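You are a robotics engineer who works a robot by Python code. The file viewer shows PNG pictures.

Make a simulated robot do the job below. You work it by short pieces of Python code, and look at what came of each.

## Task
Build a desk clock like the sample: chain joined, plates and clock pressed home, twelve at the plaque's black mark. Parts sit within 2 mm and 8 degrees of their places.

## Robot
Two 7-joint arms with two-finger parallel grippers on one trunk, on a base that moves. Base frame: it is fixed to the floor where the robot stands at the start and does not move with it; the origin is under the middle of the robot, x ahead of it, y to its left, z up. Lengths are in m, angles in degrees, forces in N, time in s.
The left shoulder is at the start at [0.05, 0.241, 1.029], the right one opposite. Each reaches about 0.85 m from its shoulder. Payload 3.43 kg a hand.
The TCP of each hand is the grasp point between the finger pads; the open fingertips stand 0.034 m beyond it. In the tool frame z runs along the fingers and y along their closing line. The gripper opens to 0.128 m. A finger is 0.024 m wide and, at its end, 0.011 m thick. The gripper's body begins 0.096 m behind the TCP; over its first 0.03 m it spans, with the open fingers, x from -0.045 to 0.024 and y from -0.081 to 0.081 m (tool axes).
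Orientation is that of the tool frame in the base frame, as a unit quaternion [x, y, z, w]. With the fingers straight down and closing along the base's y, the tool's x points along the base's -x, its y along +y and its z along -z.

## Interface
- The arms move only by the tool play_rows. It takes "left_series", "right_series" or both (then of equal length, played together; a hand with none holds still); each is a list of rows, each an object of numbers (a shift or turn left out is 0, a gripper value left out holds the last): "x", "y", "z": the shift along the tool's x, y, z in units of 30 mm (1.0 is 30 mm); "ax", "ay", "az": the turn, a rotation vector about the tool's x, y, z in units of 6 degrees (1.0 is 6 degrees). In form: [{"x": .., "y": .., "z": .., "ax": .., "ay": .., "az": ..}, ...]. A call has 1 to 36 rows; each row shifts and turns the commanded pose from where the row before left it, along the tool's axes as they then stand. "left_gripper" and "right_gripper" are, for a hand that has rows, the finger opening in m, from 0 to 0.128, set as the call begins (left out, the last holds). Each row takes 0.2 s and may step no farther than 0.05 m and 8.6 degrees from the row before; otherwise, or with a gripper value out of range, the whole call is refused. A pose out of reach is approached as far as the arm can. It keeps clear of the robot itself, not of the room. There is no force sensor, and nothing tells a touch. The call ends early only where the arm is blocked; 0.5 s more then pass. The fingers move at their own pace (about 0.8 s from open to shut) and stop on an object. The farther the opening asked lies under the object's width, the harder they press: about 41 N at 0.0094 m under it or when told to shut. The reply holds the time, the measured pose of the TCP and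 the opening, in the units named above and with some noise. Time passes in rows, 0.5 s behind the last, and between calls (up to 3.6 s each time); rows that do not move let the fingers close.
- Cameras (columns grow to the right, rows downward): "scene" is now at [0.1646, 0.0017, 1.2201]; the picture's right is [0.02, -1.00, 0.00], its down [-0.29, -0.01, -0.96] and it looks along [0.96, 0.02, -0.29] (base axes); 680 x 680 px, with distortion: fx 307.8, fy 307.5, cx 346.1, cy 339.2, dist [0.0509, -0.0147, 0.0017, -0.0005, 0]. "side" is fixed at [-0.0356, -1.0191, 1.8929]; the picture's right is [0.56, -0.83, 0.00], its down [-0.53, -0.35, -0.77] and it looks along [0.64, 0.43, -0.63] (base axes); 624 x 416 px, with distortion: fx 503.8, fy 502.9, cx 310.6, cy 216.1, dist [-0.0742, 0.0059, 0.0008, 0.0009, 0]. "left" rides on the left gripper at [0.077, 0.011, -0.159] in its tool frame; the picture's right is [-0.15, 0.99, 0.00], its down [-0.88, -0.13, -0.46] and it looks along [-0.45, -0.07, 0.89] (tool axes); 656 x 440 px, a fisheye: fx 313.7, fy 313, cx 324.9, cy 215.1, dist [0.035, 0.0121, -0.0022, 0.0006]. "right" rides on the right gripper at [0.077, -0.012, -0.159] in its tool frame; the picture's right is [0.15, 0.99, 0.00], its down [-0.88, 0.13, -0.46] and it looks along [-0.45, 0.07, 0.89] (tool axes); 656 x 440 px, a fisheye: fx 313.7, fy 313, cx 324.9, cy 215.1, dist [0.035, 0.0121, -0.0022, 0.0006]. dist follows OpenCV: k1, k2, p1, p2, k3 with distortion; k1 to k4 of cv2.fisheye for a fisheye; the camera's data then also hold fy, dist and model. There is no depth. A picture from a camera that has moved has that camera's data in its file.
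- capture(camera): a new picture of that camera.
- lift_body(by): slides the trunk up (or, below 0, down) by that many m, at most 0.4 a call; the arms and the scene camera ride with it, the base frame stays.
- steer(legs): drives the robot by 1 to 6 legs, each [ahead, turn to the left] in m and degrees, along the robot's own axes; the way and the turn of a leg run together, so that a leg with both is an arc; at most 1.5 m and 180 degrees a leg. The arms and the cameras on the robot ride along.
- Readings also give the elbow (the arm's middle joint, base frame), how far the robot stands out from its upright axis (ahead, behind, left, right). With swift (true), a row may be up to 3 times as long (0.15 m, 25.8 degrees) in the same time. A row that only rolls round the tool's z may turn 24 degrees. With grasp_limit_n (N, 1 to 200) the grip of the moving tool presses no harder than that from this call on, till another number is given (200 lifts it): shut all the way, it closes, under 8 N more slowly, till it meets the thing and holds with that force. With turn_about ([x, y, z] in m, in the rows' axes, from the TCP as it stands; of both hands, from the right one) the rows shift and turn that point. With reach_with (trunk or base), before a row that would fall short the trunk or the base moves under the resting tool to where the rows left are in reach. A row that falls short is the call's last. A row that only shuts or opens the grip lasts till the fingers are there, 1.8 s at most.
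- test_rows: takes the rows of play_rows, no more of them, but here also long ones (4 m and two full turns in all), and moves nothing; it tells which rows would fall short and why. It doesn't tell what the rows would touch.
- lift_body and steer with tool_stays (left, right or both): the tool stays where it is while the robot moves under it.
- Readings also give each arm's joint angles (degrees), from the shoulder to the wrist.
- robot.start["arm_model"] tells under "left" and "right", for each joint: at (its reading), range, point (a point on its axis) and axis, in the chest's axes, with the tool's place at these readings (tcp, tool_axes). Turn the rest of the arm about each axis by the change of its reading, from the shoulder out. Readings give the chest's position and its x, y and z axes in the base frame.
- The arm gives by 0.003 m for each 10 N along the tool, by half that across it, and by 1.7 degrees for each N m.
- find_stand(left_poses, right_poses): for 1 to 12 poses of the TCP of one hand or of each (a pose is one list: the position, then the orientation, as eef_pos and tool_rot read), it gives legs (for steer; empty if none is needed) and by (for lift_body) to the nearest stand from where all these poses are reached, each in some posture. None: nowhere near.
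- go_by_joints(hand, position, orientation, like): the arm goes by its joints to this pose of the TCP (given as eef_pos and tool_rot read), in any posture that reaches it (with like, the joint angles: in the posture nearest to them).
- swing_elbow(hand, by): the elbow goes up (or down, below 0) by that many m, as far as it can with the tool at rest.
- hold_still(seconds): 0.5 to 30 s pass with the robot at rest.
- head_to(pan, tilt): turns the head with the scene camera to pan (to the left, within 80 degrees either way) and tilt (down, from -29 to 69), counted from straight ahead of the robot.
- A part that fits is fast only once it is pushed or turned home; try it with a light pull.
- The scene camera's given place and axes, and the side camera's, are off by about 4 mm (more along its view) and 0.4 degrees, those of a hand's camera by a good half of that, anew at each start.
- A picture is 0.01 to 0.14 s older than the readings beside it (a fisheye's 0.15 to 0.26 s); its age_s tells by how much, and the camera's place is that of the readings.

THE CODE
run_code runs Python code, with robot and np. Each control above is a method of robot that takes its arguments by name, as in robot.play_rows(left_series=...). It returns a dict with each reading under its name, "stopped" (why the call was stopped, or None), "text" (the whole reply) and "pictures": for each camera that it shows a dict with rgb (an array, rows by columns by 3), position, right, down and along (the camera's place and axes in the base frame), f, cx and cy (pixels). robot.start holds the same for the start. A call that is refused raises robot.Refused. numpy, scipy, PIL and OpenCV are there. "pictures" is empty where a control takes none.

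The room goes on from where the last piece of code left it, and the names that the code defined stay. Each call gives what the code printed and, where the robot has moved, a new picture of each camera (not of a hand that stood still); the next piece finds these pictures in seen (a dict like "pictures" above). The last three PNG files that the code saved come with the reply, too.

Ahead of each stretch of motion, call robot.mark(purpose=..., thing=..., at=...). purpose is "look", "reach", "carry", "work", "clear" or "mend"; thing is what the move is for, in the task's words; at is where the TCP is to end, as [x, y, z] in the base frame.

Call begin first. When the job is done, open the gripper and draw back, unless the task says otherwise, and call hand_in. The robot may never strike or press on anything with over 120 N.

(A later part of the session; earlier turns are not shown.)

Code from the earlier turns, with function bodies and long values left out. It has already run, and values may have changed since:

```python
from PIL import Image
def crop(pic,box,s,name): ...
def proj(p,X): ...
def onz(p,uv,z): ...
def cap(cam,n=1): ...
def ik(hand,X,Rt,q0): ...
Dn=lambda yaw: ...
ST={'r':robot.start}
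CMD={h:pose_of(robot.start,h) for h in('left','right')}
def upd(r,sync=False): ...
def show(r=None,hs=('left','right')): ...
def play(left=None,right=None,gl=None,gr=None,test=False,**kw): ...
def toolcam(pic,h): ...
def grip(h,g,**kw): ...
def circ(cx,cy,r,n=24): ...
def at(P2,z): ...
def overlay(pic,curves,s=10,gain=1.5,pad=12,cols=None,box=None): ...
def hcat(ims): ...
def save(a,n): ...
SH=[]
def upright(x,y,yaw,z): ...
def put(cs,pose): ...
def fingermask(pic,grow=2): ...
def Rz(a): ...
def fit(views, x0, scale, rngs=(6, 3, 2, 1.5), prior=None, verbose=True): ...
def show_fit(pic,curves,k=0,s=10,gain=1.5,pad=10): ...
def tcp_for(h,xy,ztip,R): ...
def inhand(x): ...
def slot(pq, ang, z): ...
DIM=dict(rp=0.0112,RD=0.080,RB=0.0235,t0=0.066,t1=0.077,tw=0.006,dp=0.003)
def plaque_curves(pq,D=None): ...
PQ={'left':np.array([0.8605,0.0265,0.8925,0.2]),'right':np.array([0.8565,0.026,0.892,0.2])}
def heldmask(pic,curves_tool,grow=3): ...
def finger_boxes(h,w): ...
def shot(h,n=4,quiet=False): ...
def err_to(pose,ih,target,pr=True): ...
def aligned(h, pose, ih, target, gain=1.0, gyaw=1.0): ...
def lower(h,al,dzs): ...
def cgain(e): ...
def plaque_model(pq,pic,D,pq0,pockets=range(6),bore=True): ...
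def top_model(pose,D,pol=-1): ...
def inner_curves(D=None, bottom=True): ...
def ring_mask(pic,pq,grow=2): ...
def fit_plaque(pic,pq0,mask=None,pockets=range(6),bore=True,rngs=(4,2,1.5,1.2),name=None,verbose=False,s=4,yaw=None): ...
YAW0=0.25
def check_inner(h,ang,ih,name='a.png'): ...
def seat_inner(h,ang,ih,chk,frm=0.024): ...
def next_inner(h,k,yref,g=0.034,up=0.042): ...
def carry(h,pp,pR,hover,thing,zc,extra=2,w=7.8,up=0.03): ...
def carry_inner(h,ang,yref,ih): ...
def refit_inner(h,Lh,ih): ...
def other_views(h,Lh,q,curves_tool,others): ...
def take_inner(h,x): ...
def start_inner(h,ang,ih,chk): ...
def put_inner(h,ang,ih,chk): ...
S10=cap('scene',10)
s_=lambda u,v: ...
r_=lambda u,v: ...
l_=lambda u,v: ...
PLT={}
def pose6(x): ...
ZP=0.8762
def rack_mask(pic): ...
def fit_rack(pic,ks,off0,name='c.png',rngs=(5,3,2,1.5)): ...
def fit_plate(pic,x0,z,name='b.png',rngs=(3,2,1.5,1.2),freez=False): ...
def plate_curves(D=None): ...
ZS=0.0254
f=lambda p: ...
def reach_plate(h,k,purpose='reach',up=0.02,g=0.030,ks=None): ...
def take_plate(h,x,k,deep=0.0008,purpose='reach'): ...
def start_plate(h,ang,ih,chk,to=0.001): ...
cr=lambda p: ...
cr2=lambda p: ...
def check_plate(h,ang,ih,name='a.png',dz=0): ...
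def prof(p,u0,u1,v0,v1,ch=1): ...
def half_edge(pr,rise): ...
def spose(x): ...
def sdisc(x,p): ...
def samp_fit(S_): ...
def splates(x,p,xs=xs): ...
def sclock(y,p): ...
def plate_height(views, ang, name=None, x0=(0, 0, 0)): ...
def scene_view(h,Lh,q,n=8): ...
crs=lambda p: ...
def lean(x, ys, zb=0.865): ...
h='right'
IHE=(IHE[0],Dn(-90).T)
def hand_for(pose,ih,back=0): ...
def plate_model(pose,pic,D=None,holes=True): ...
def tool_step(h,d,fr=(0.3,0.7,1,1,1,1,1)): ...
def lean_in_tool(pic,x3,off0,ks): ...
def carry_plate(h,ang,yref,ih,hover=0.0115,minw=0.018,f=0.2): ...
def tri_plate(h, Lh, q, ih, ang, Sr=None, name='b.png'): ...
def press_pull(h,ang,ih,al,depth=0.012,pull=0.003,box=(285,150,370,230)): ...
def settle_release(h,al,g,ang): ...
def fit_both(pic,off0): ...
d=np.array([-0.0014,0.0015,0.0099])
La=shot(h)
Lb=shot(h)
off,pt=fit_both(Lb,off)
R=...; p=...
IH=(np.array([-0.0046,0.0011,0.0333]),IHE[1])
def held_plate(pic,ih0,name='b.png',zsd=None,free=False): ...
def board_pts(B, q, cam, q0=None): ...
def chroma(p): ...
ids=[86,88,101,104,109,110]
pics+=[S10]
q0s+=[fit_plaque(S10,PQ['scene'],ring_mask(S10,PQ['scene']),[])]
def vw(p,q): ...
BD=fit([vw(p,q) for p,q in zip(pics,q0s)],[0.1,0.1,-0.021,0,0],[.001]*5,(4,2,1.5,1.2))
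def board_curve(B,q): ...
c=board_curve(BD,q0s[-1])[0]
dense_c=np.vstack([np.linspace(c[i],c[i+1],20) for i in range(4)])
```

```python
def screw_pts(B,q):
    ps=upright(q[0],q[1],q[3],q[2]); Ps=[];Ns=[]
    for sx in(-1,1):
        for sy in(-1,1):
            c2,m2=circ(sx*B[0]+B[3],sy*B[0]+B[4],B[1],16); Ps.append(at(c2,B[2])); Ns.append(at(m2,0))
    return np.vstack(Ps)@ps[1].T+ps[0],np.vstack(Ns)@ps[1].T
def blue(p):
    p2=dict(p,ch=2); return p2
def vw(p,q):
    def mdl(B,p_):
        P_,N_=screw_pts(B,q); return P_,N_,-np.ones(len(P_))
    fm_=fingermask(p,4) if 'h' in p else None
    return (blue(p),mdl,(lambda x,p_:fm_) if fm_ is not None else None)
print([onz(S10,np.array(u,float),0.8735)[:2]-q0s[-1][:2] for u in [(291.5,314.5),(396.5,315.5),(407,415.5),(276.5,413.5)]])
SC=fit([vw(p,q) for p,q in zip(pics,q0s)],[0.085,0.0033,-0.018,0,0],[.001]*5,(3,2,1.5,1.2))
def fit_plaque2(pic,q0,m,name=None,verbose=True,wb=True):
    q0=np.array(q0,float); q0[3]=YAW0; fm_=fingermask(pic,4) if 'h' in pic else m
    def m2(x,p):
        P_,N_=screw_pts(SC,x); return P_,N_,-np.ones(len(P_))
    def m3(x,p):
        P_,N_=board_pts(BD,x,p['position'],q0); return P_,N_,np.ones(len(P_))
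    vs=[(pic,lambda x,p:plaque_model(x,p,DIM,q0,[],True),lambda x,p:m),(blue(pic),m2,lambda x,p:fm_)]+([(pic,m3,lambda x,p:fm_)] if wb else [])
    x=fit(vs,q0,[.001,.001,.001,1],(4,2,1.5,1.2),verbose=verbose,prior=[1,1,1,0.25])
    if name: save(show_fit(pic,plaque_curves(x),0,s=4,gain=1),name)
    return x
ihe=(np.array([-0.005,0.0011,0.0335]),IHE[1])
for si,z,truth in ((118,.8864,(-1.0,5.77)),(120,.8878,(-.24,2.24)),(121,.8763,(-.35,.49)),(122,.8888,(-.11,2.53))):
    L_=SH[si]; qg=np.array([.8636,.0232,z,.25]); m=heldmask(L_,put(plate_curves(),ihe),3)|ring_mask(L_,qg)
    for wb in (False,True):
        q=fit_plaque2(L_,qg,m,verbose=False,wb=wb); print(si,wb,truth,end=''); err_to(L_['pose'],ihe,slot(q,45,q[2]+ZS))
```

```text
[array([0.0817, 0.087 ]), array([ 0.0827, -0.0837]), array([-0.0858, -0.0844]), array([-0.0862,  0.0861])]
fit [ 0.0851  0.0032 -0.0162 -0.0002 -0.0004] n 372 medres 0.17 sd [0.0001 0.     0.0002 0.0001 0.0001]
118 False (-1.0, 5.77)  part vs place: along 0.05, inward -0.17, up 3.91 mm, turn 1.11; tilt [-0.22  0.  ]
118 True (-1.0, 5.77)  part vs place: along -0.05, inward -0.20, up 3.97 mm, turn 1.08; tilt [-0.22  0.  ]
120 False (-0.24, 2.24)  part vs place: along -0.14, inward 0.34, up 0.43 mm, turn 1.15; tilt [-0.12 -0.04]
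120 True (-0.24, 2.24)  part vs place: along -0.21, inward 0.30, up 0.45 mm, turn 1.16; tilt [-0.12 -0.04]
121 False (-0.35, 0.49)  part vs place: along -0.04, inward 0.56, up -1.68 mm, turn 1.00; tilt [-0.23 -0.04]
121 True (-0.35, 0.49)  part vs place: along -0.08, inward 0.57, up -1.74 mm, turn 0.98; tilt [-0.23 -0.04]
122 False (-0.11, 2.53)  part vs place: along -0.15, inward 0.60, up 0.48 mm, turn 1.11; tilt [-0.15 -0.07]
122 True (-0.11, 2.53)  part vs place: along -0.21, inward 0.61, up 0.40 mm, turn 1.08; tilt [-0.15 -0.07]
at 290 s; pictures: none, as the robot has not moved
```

```python
IH=held_plate(Lb,(np.array([-0.0039,0.001,0.0318]),IHE[1]),name=None); print(IH[0])
def check_plate(h,ang,ih,name='a.png',dz=0):
    Lh=shot(h); q0=PQ[h]+[0,0,dz,0]; m=heldmask(Lh,put(plate_curves(),ih),3)|ring_mask(Lh,q0)
    q=fit_plaque2(Lh,q0,m,name=name,wb=False); tg=slot(q,ang,q[2]+ZS)
    return Lh,q,tg,err_to(Lh['pose'],ih,tg)
PQ[h]=np.array([0.8625,0.0250,0.8892,0.25]); ang=165
chk=carry_plate(h,ang,-15,IH,minw=0.042,hover=0.0105); show(hs=[h])
def side_views(h,c,ih,others):
    Lh,q=c[0],c[1]; hp,ov=other_views(h,Lh,q,put(plate_curves(),ih),others)
    fb=[(b_@hp[1].T+hp[0])[[0,2,6,4]] for i,b_ in enumerate(finger_boxes(h,Lh['grip'])) if i in(0,2)]
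    cur=put(put(plate_curves(),ih),hp); cols=[(0,255,255)]*4+[(255,255,0)]*2
    save(hcat([overlay(p,cur+fb,s=12,gain=1.3,cols=cols,pad=8) for p in ov]),'b.png'); return ov
if chk: ov=side_views(h,chk,IH,['scene','left'])
```

```text
fit [-0.0039  0.0011] n 64 medres 0.22 sd [0.0001 0.0001]
[-0.0039  0.0011  0.0318]
shot 127 cmd [0.8126 0.037  0.9569] cam-cmd [-1.   3.8 -0.8] [ 0.11  0.15 -0.21] read-cmd [-1.   3.3 -0.2] [ 0.26  0.2  -0.07] grip 0.0443
fit [0.8626 0.0246 0.8909 0.2327] n 114 medres 0.21 sd [0.0001 0.0001 0.0002 0.0517]
  part vs place: along -0.33, inward -0.29, up 8.77 mm, turn -0.20; tilt [0.07 0.18]
t 293.2 stopped None base [0.4784, 0.0135, 1.0] chest [0.4783, 0.0162, 1.1259] out [0.429, 0.28, 0.583, 0.335]
right [0.8116 0.0403 0.9567] yaw -14.82 err mm [-1.   3.3 -0.2] deg [ 0.26  0.2  -0.07] grip 0.0443 [98.5, 11.3, -85.5, 108.5, -80.1, 92.9, -66.2]
fit [0.8594 0.0269 0.8907 0.25  ] n 77 medres 0.09 sd [0.0001 0.     0.0003 0.1116]
fit [ 0.8631  0.0271  0.8933 -0.0659] n 105 medres 0.15 sd [0.0001 0.0002 0.0003 0.1679]
at 293 s; pictures: scene, right, side, a.png, c.png, b.png
```

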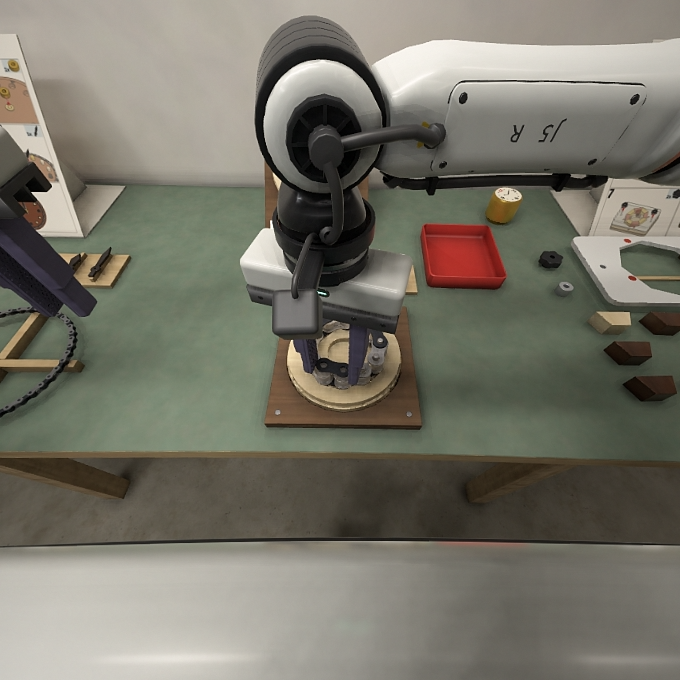

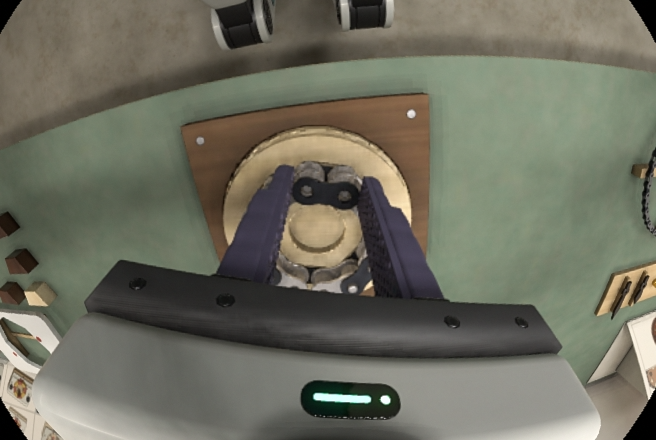

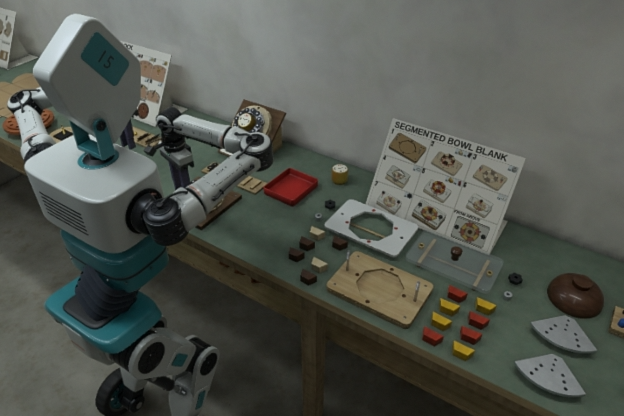

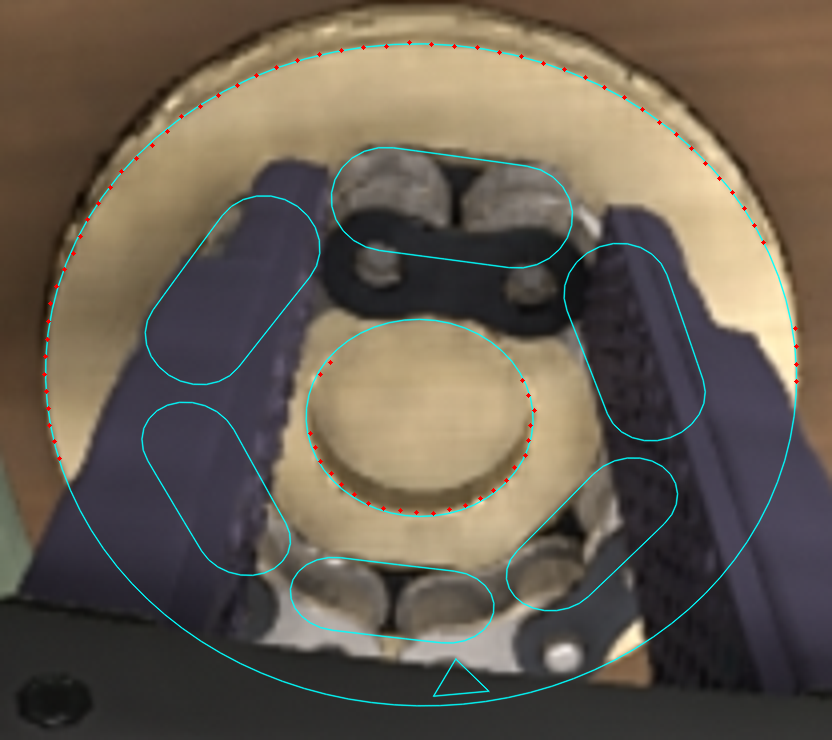

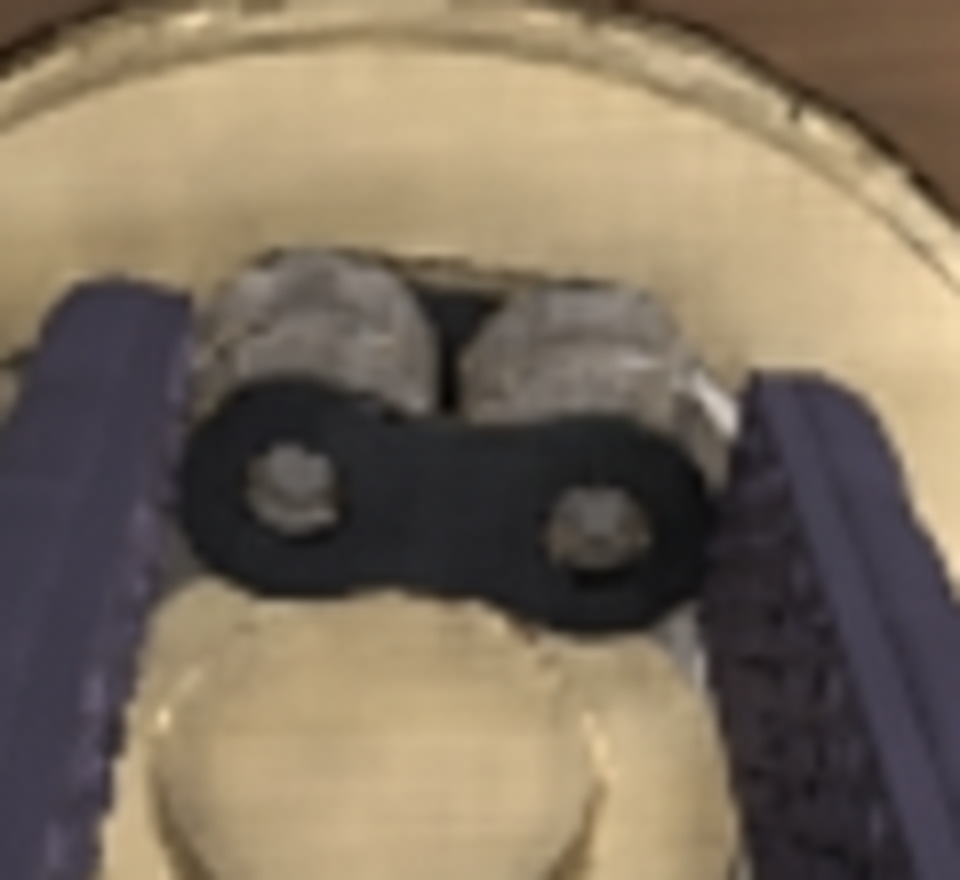

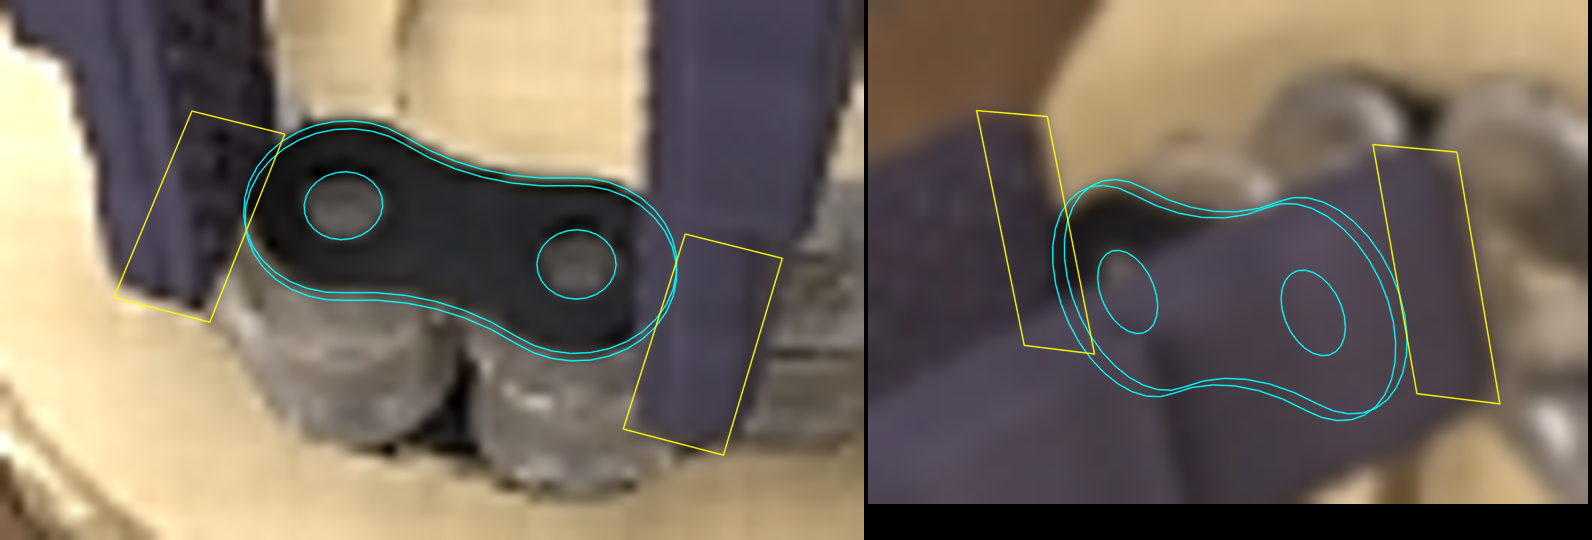

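```python
def start_plate(h,ang,ih,chk,to=0.0015,gain=0.9):
    Lh,q,tg,_=chk; d,a_=err_to(Lh['pose'],ih,tg,False)
    al=aligned(h,Lh['pose'],ih,tg,gain); robot.mark(purpose='carry',thing='plate onto two pins',at=[float(v) for v in al[0]])
    z0=d[2]/1000; zs=([z0-0.0005] if np.hypot(*d[:2])>0.8 else [])+[z for z in (0.0085,0.0065,0.004) if z<z0-0.001]
    lower(h,al,zs+[to]*5)
    c=check_plate(h,ang,ih); crop(c[0],(270,130,390,240),8,'c.png'); return c,al
c2,al=start_plate(h,ang,IH,chk); show(hs=[h])
```

```text
shot 129 cmd [0.8127 0.0366 0.9496] cam-cmd [-1.2  3.2  1.7] [0.08 0.12 0.03] read-cmd [-2.4  4.   0.8] [0.24 0.08 0.19] grip 0.0443
fit [0.8626 0.0246 0.8902 0.2324] n 111 medres 0.23 sd [0.0001 0.0001 0.0002 0.058 ]
  part vs place: along -0.07, inward -0.05, up 2.26 mm, turn 0.25; tilt [0.04 0.14]
t 294.7 stopped None base [0.4784, 0.0135, 1.0] chest [0.4782, 0.0162, 1.1258] out [0.429, 0.28, 0.583, 0.335]
right [0.8103 0.0406 0.9504] yaw -14.36 err mm [-2.4  4.   0.8] deg [0.24 0.08 0.19] grip 0.0443 [97.9, 11.4, -86.1, 108.8, -80.9, 92.4, -66.6]
at 295 s; pictures: scene, right, side, a.png, c.png
```

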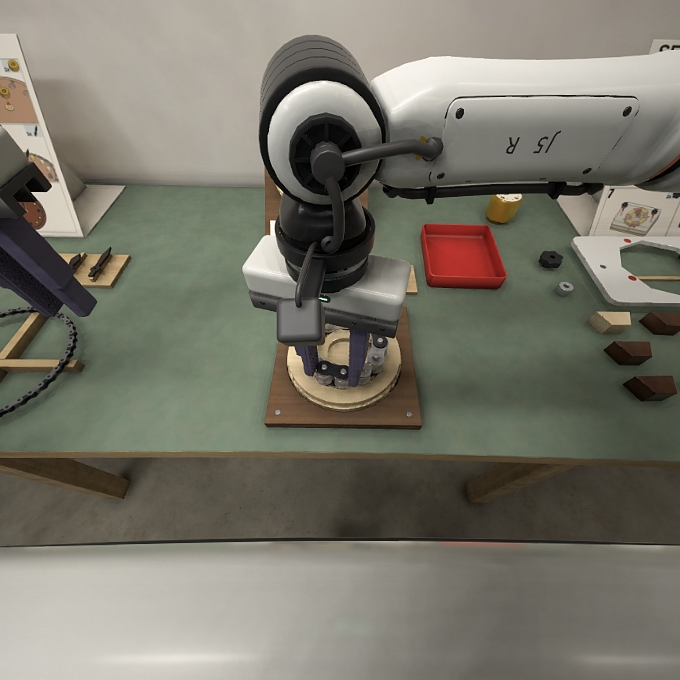

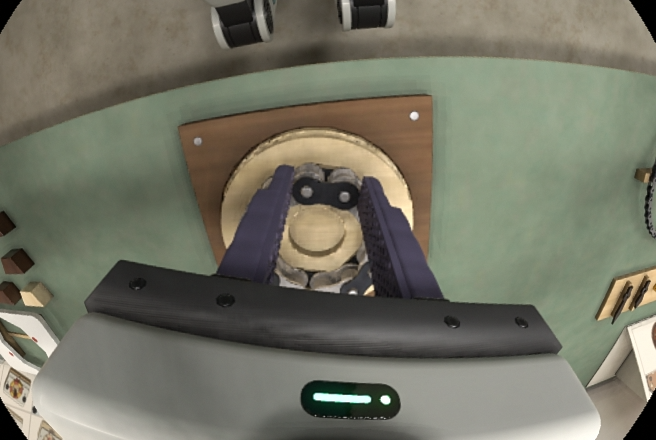

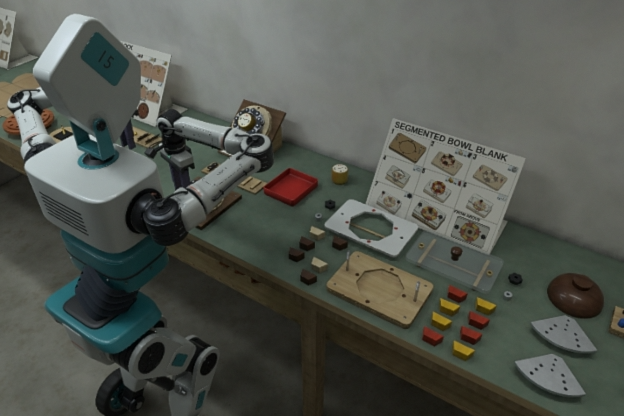

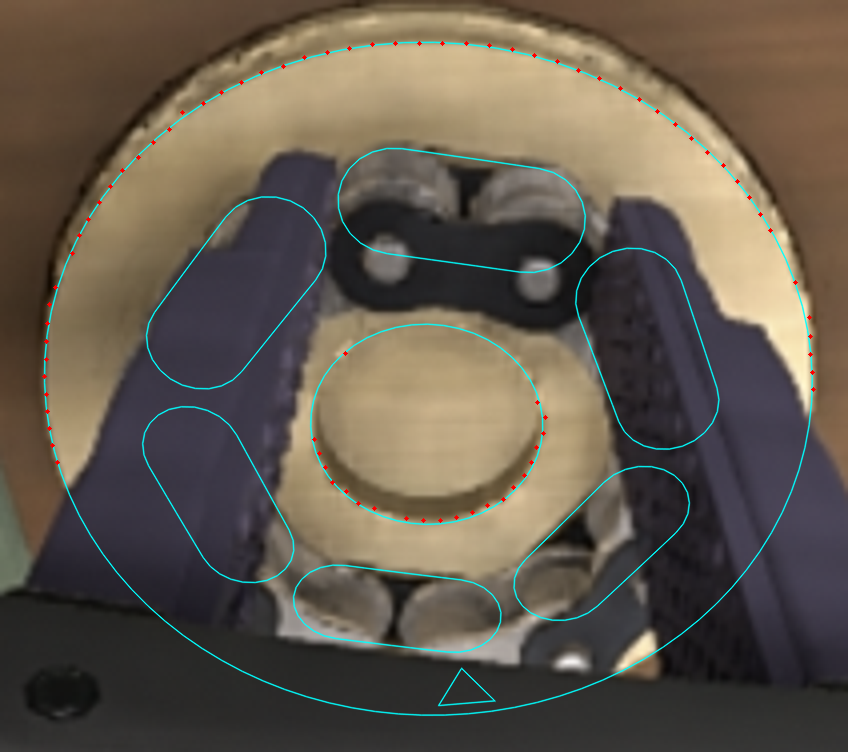

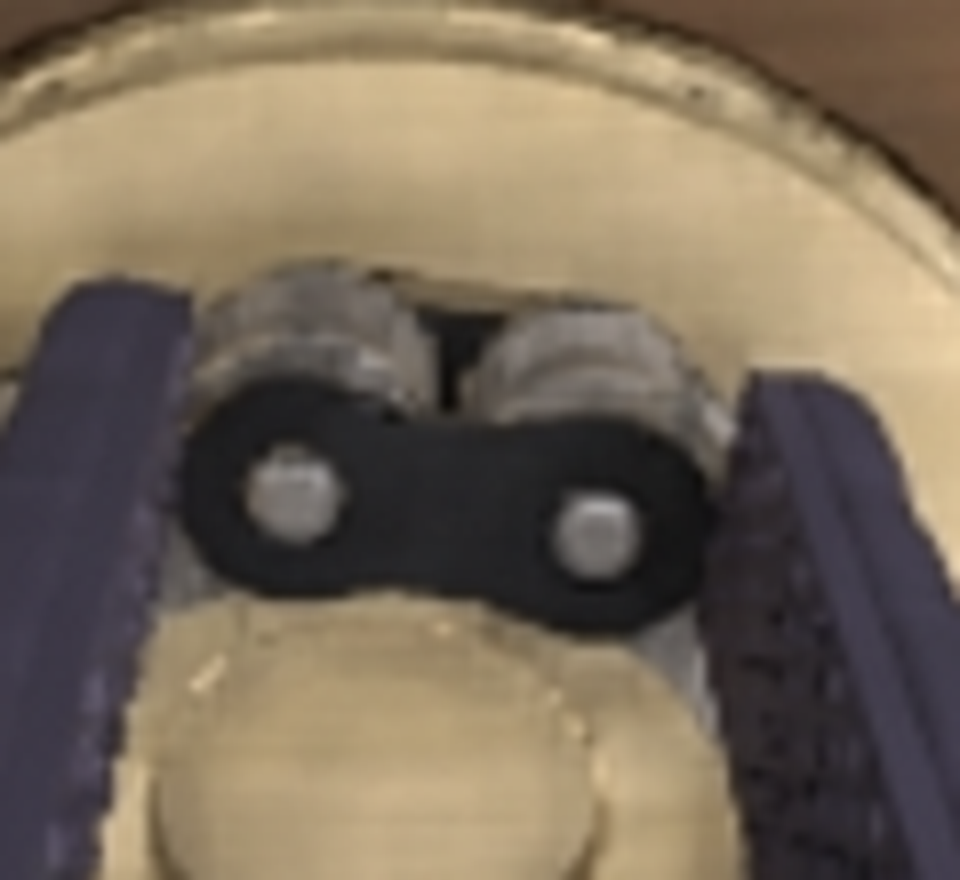

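```python
def press_pull(h,ang,ih,al,depth=0.013,pull=0.003,box=(285,150,370,230)):
    robot.mark(purpose='work',thing='press the plate home',at=[float(v) for v in al[0]])
    r=lower(h,al,[-0.001,-0.35*depth,-0.7*depth,-depth,-depth,-depth,-depth])
    if r['stopped']: return
    cA=check_plate(h,ang,ih,dz=-depth,name=None); SA=cap('scene',6)
    robot.mark(purpose='work',thing='light pull on the plate',at=[float(v) for v in al[0]+[0,0,pull]])
    lower(h,al,[-0.5*depth,0,pull,pull,pull,pull,pull])
    cB=check_plate(h,ang,ih,name=None); SB=cap('scene',6)
    cr=lambda p,box,s:np.array(Image.fromarray(p['rgb']).crop(box).resize(((box[2]-box[0])*s,(box[3]-box[1])*s),Image.BICUBIC))
    save(hcat([cr(cA[0],box,9),cr(cB[0],box,9)]),'c.png'); u,v=np.round(proj(SA,slot(PQ['scene'],ang,PQ['scene'][2]+ZS)[0])).astype(int); bx=(u-25,v-25,u+25,v+25)
    save(hcat([cr(SA,bx,14),cr(SB,bx,14)]),'b.png'); print('rose by %.2f mm'%(cB[3][0][2]-cA[3][0][2])); return cA,cB
al=(al[0]+[0,0,-0.0007],al[1]); PQ[h]=c2[1]
res=press_pull(h,ang,IH,al)
```

```text
shot 130 cmd [0.8127 0.0366 0.9344] cam-cmd [-0.1  5.6 13.1] [-0.29 -0.49 -0.06] read-cmd [-1.7  4.3 13.7] [-0.17 -0.44  0.08] grip 0.0443
fit [0.8627 0.0242 0.8771 0.1917] n 118 medres 0.23 sd [0.0001 0.0001 0.0002 0.0624]
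  part vs place: along -0.29, inward 0.15, up 0.14 mm, turn 0.19; tilt [-0.15 -0.55]
shot 131 cmd [0.8127 0.0366 0.9504] cam-cmd [-0.6  4.7  0.8] [-0.17 -0.05  0.05] read-cmd [-0.7  4.3  1.3] [0.   0.   0.08] grip 0.0443
fit [0.8625 0.0244 0.8896 0.2706] n 105 medres 0.20 sd [0.0001 0.0001 0.0002 0.0454]
  part vs place: along -0.27, inward 0.17, up 3.61 mm, turn 0.22; tilt [-0.15 -0.09]
rose by 3.47 mm
at 298 s; pictures: scene, side, c.png, b.png
```

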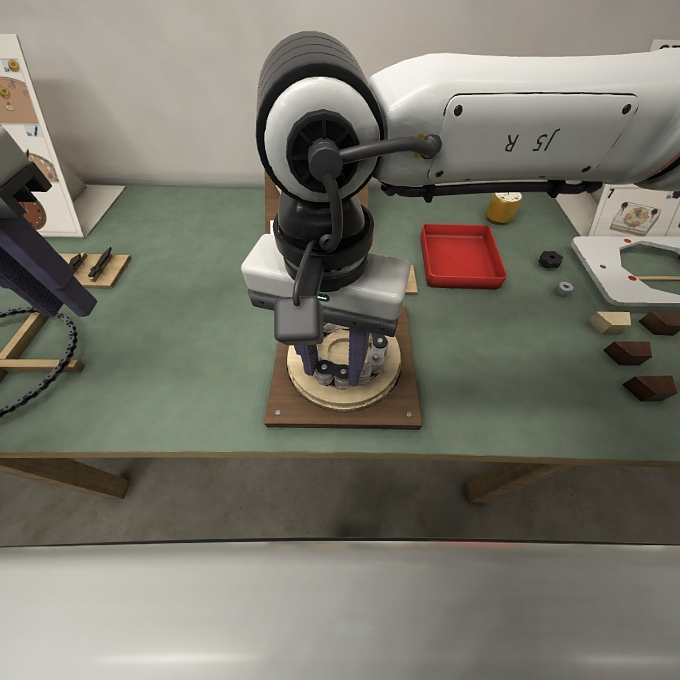

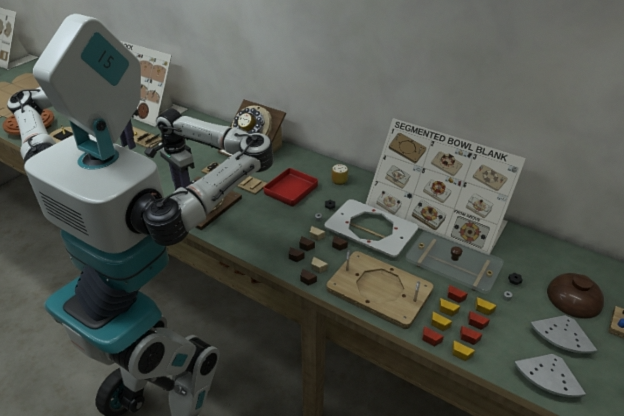

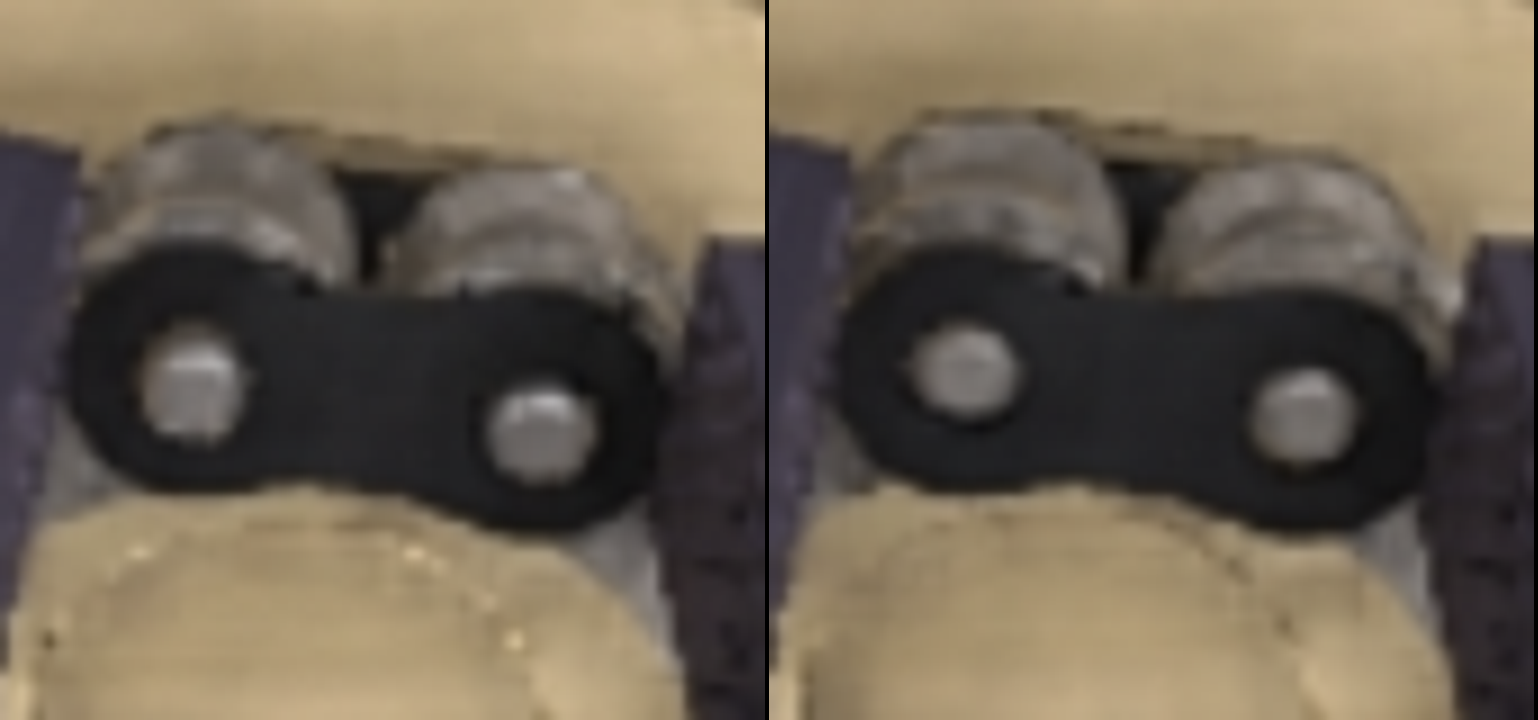

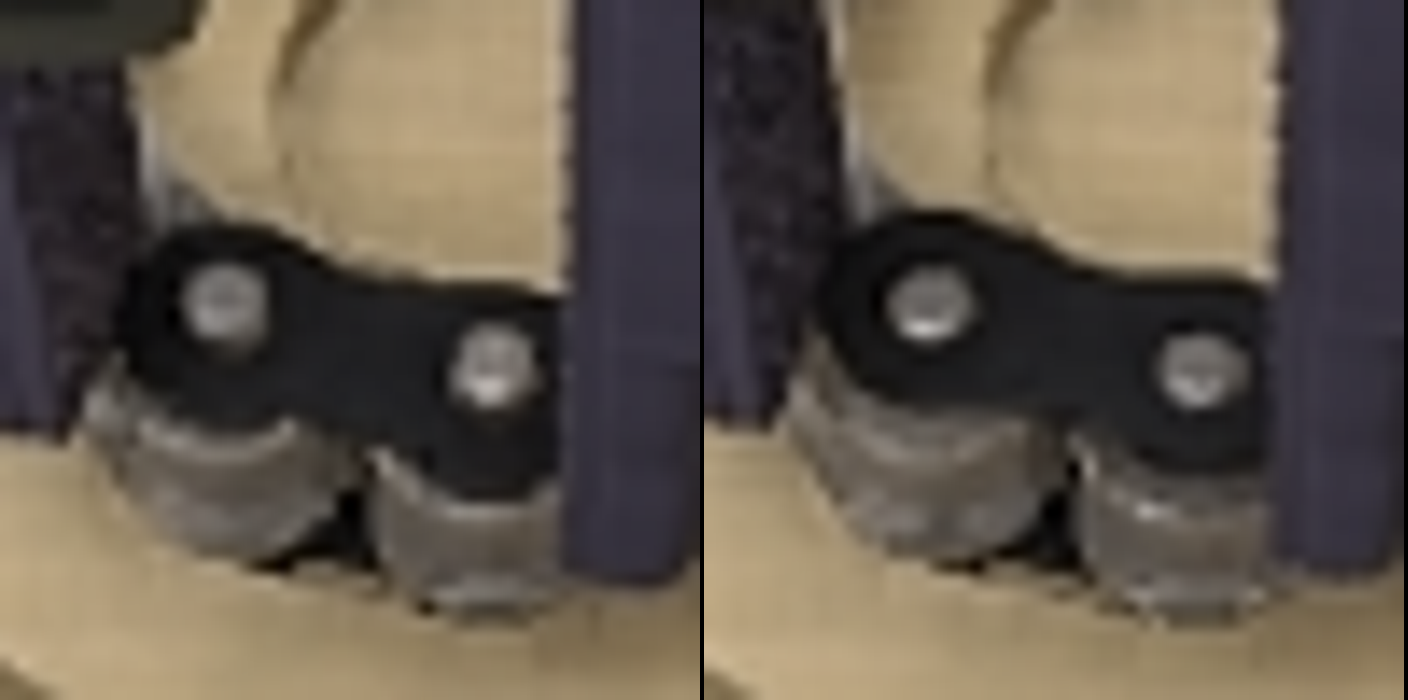

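```python
robot.mark(purpose='mend',thing='press the plate home',at=[float(v) for v in al[0]])
lower(h,al,[0.007,0.0085,0.006,0.003,0.0014,0.0014])
grip(h,0.050); upd(robot.hold_still(seconds=0.5))
def loose_plate(h,ang,ih):
    c=check_plate(h,ang,ih,name=None); Lh,q=c[0],c[1]; sv=scene_view(h,Lh,q)
    a=plate_height([(Lh,q,fingermask(Lh,2))],ang); b_=plate_height([(Lh,q,fingermask(Lh,2)),sv],ang,'a.png')
    tcp=Lh['pose'][0][2]-q[2]; print('TCP above plaque %.2f'%(tcp*1000),'plate top',(ZS+a[2])*1000,(ZS+b_[2])*1000); return c
c=loose_plate(h,ang,IH); crop(c[0],(270,130,390,240),8,'c.png')
```

```text
shot 132 cmd [0.8127 0.0366 0.9488] cam-cmd [-1.3  4.9  1.4] [-0.1  -0.15  0.09] read-cmd [-1.6  3.4  2.6] [ 0.1  -0.13  0.08] grip 0.0506
fit [0.8632 0.0245 0.8895 0.2979] n 114 medres 0.22 sd [0.0001 0.0001 0.0002 0.0524]
  part vs place: along 0.02, inward -0.49, up 2.14 mm, turn 0.24; tilt [-0.06 -0.17]
fit [0.0001 0.0003 0.0001] n 58 medres 0.26 sd [0.0001 0.0003 0.0008]
fit [0.0001 0.0001 0.0007] n 99 medres 0.29 sd [0.0001 0.0003 0.0006]
TCP above plaque 59.33 plate top 25.54509389738103 26.132074701680352
at 300 s; pictures: scene, right, side, a.png, c.png
```

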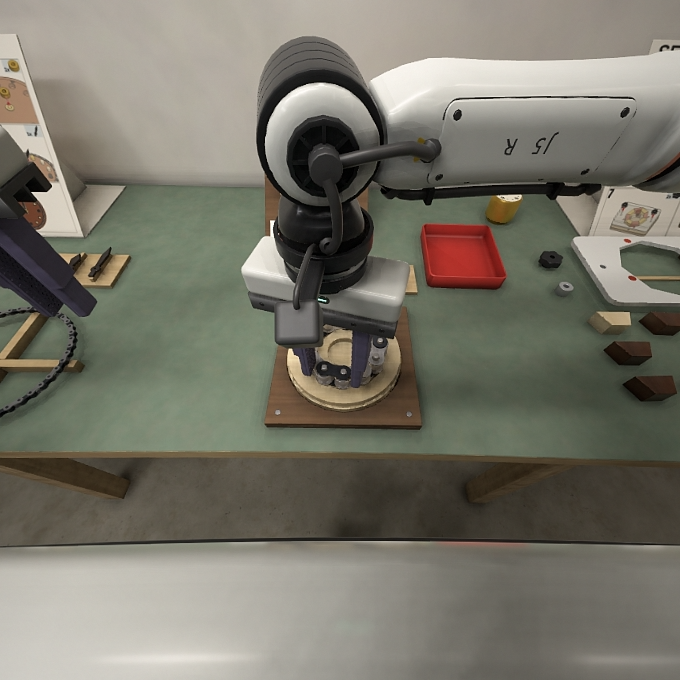

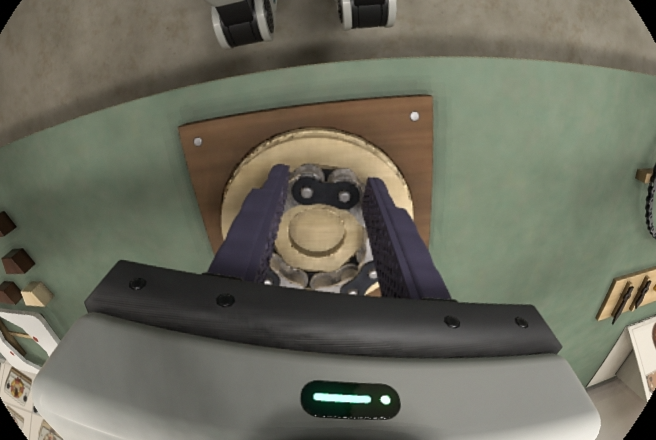

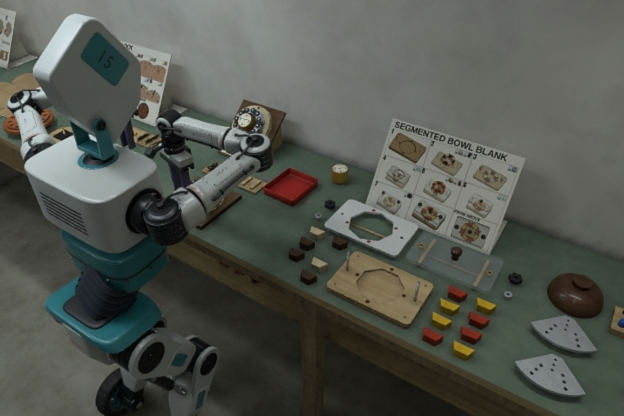

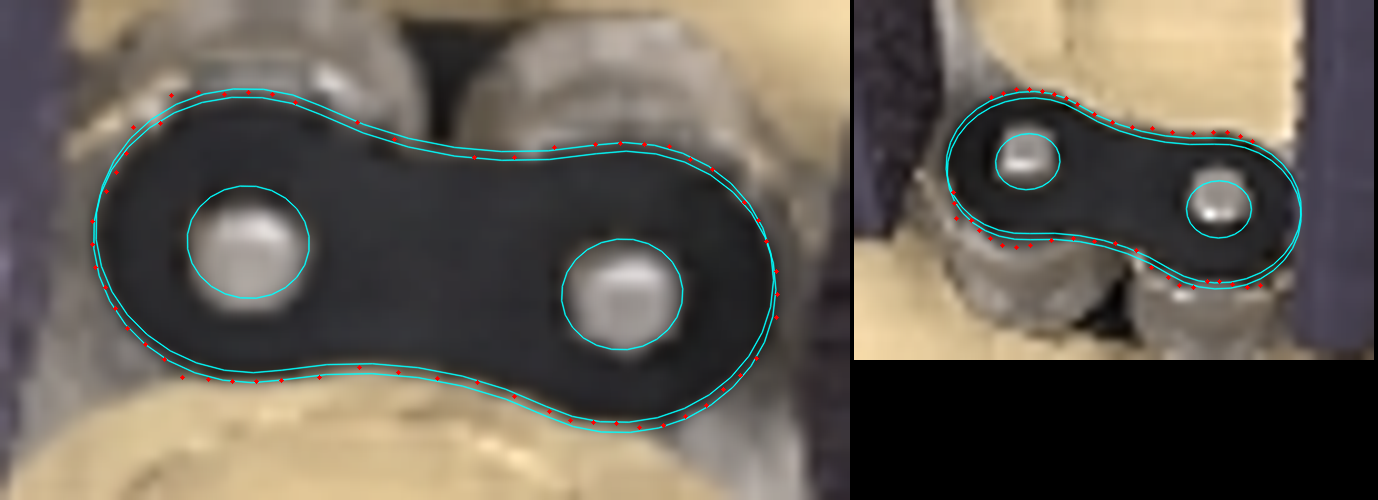

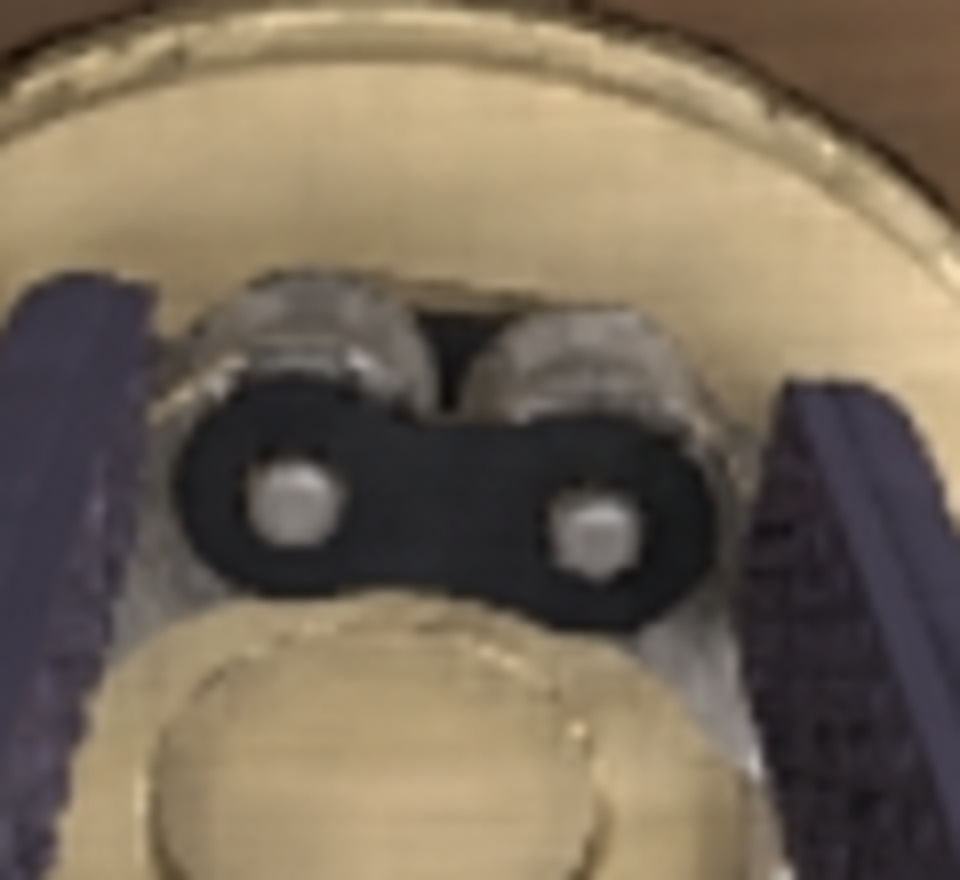

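```python
robot.mark(purpose='mend',thing='press the plate home',at=[float(v) for v in CMD[h][0]])
r=grip(h,0.034); print(r[h+'_grip_width'])
IH=(np.array([-0.0039,0.0011,0.0334]),IH[1]); al=CMD[h]
if r[h+'_grip_width']>0.042: res=press_pull(h,ang,IH,al,pull=0.0025); show(hs=[h])
```

```text
0.0445
shot 133 cmd [0.8127 0.0366 0.9358] cam-cmd [-2.3  5.  11.6] [-0.2  -0.57  0.01] read-cmd [-1.7  5.3 12.8] [-0.06 -0.45  0.08] grip 0.0445
fit [0.8632 0.0242 0.8782 0.255 ] n 115 medres 0.24 sd [0.0001 0.0001 0.0003 0.0671]
  part vs place: along -0.28, inward -0.35, up -1.09 mm, turn 0.20; tilt [-0.05 -0.6 ]
shot 134 cmd [0.8127 0.0366 0.9513] cam-cmd [-1.3  3.5 -0.3] [-0.17 -0.05  0.06] read-cmd [-1.9  4.2  1.1] [-0.01 -0.11  0.08] grip 0.0445
fit [0.8629 0.0247 0.8902 0.3113] n 111 medres 0.24 sd [0.0001 0.0001 0.0003 0.0612]
  part vs place: along 0.20, inward -0.21, up 2.34 mm, turn 0.20; tilt [-0.16 -0.09]
rose by 3.43 mm
t 304.1 stopped None base [0.4784, 0.0135, 1.0] chest [0.479, 0.0163, 1.1259] out [0.429, 0.28, 0.583, 0.334]
right [0.8108 0.0408 0.9524] yaw -14.48 err mm [-1.9  4.2  1.1] deg [-0.01 -0.11  0.08] grip 0.0445 [98.0, 11.3, -85.8, 108.8, -80.8, 92.9, -66.4]
at 304 s; pictures: scene, right, side, c.png, b.png
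```

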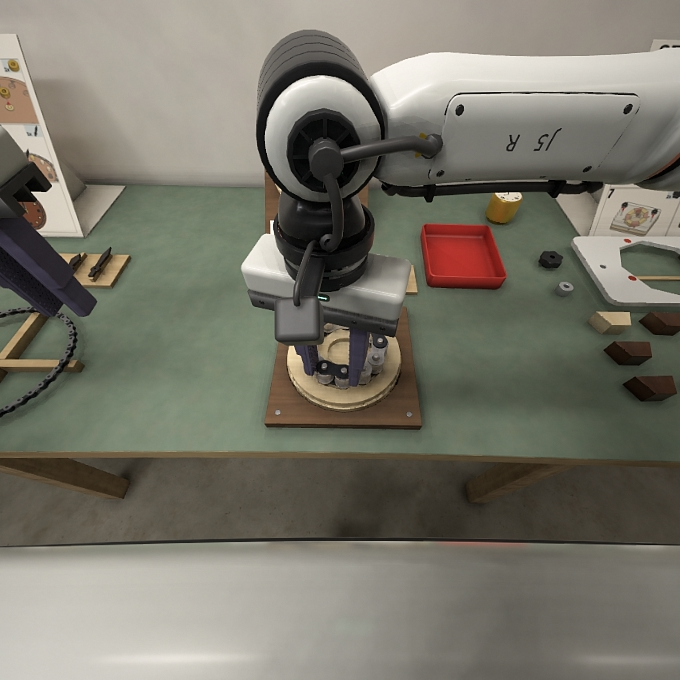

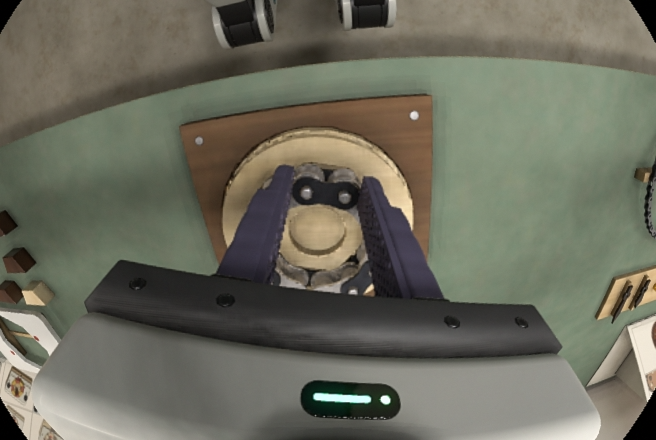

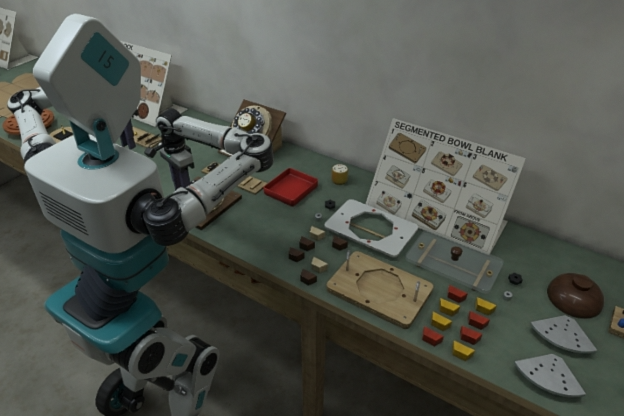

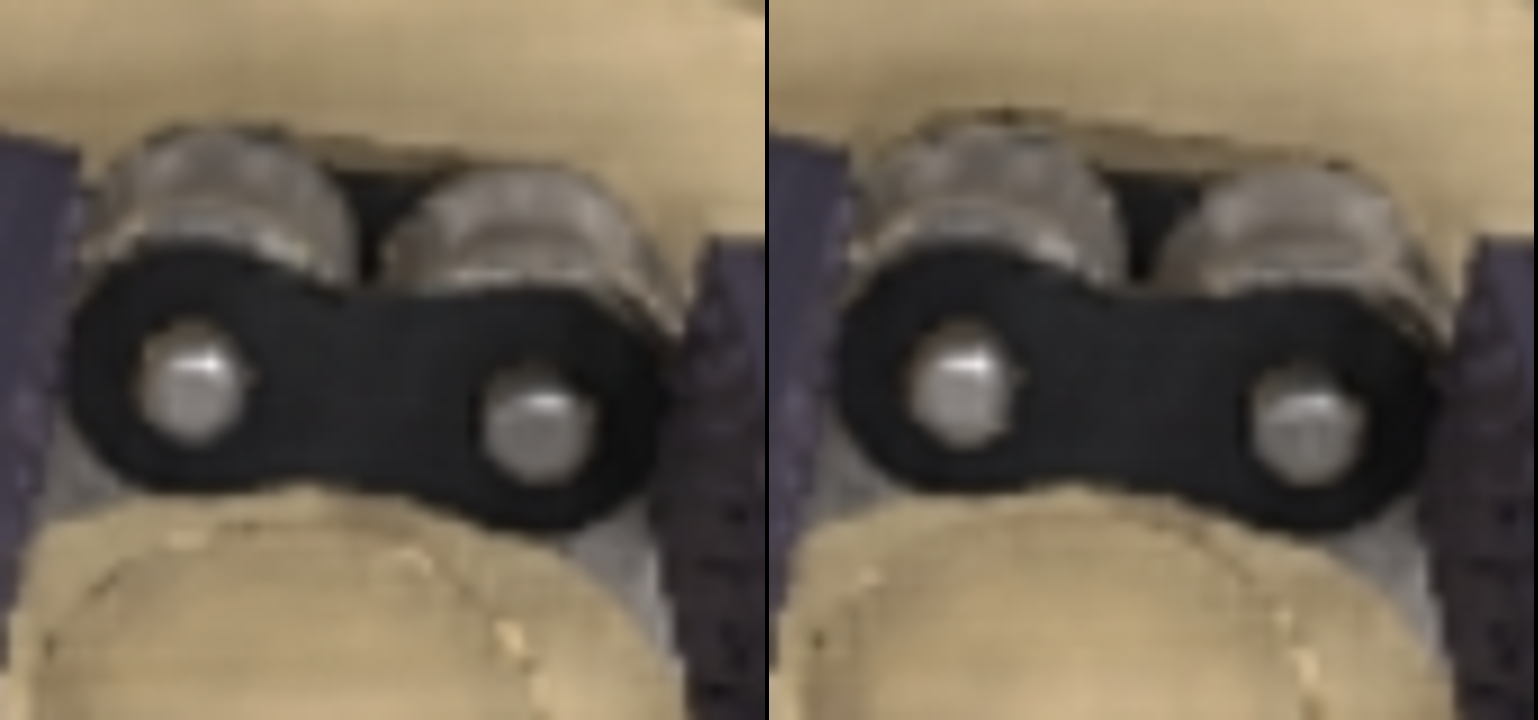

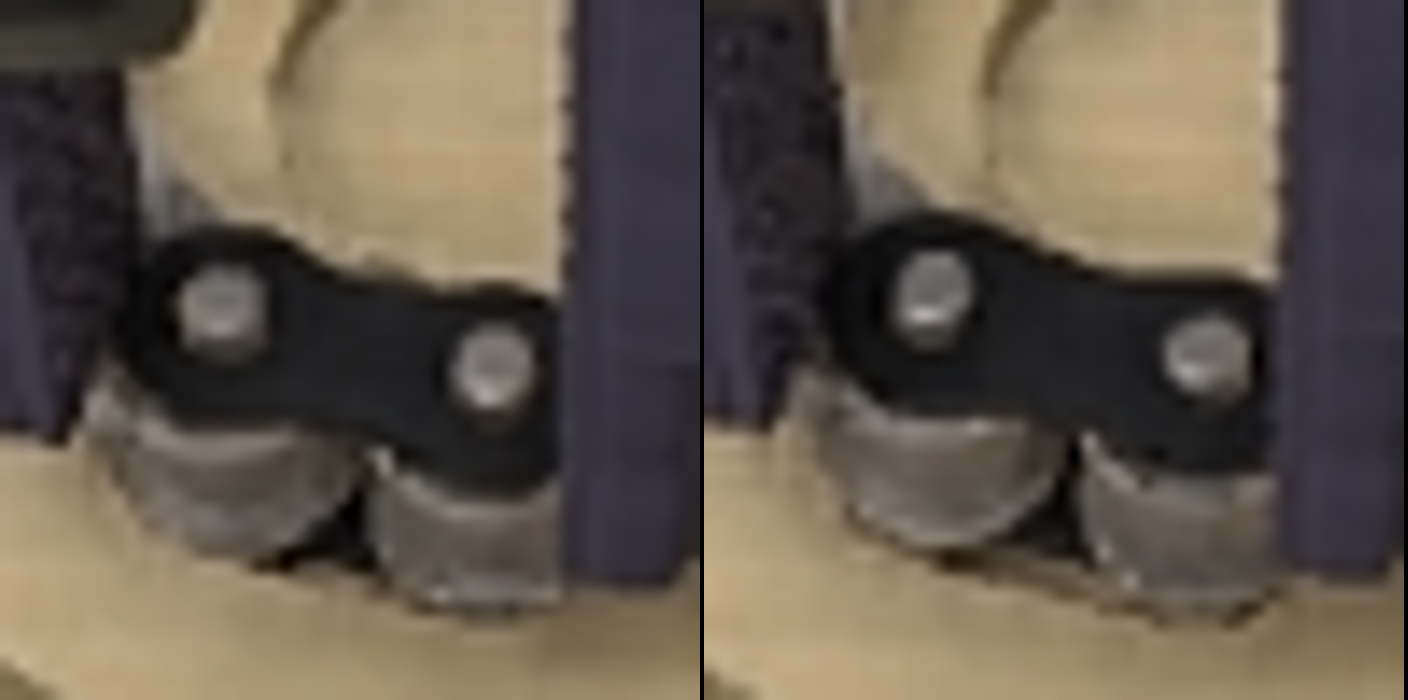

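```python
robot.mark(purpose='work',thing='plate',at=[float(v) for v in al[0]+[0,0,-0.0017]])
lower(h,al,[0.0005,-0.002,-0.003,-0.003,-0.003]); c=check_plate(h,ang,IH,name=None,dz=-0.002)
print('TCP above plaque',(c[0]['pose'][0][2]-c[1][2])*1000)
Sx=cap('scene',6); crop(Sx,(280,320,410,415),8,'a.png')
C=np.array(ST['r']['chest position']); A_=np.array(ST['r']['chest axes'])
for hh,k in (('right',2),('right',1),('right',0),('left',0),('left',2)):
    R=Dn(0); p=tcp_for(hh,PLT[k],ZP-0.002,R); q_,e=ik(hh,A_@(p-C),A_@R,ST['r'][hh+'_joint angles']); print(hh,k,np.round(q_),round(e,2))
```

```text
shot 135 cmd [0.8127 0.0366 0.9458] cam-cmd [-1.1  4.2  2.6] [-0.09 -0.29  0.02] read-cmd [-0.3  4.4  1.7] [ 0.07 -0.36 -0.04] grip 0.0445
fit [0.8632 0.0247 0.8881 0.2092] n 115 medres 0.20 sd [0.0001 0.0001 0.0002 0.0454]
  part vs place: along 0.19, inward -0.35, up -1.04 mm, turn 0.26; tilt [-0.02 -0.31]
TCP above plaque 57.73728429290759
right 2 [  93.   -3.  -91.   50.  -87.   91. -127.] 0.0
right 1 [  93.  -12.  -91.   37.  -87.   91. -129.] 0.0
right 0 [  92.  -23.  -90.   22.  -88.   91. -134.] 5.07
left 0 [ 94.  18. -94.  68.  95. -89.  49.] 0.0
left 2 [ 94.   5. -94.  58.  95. -89.  52.] 0.0
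at 305 s; pictures: scene, right, side, a.png
```

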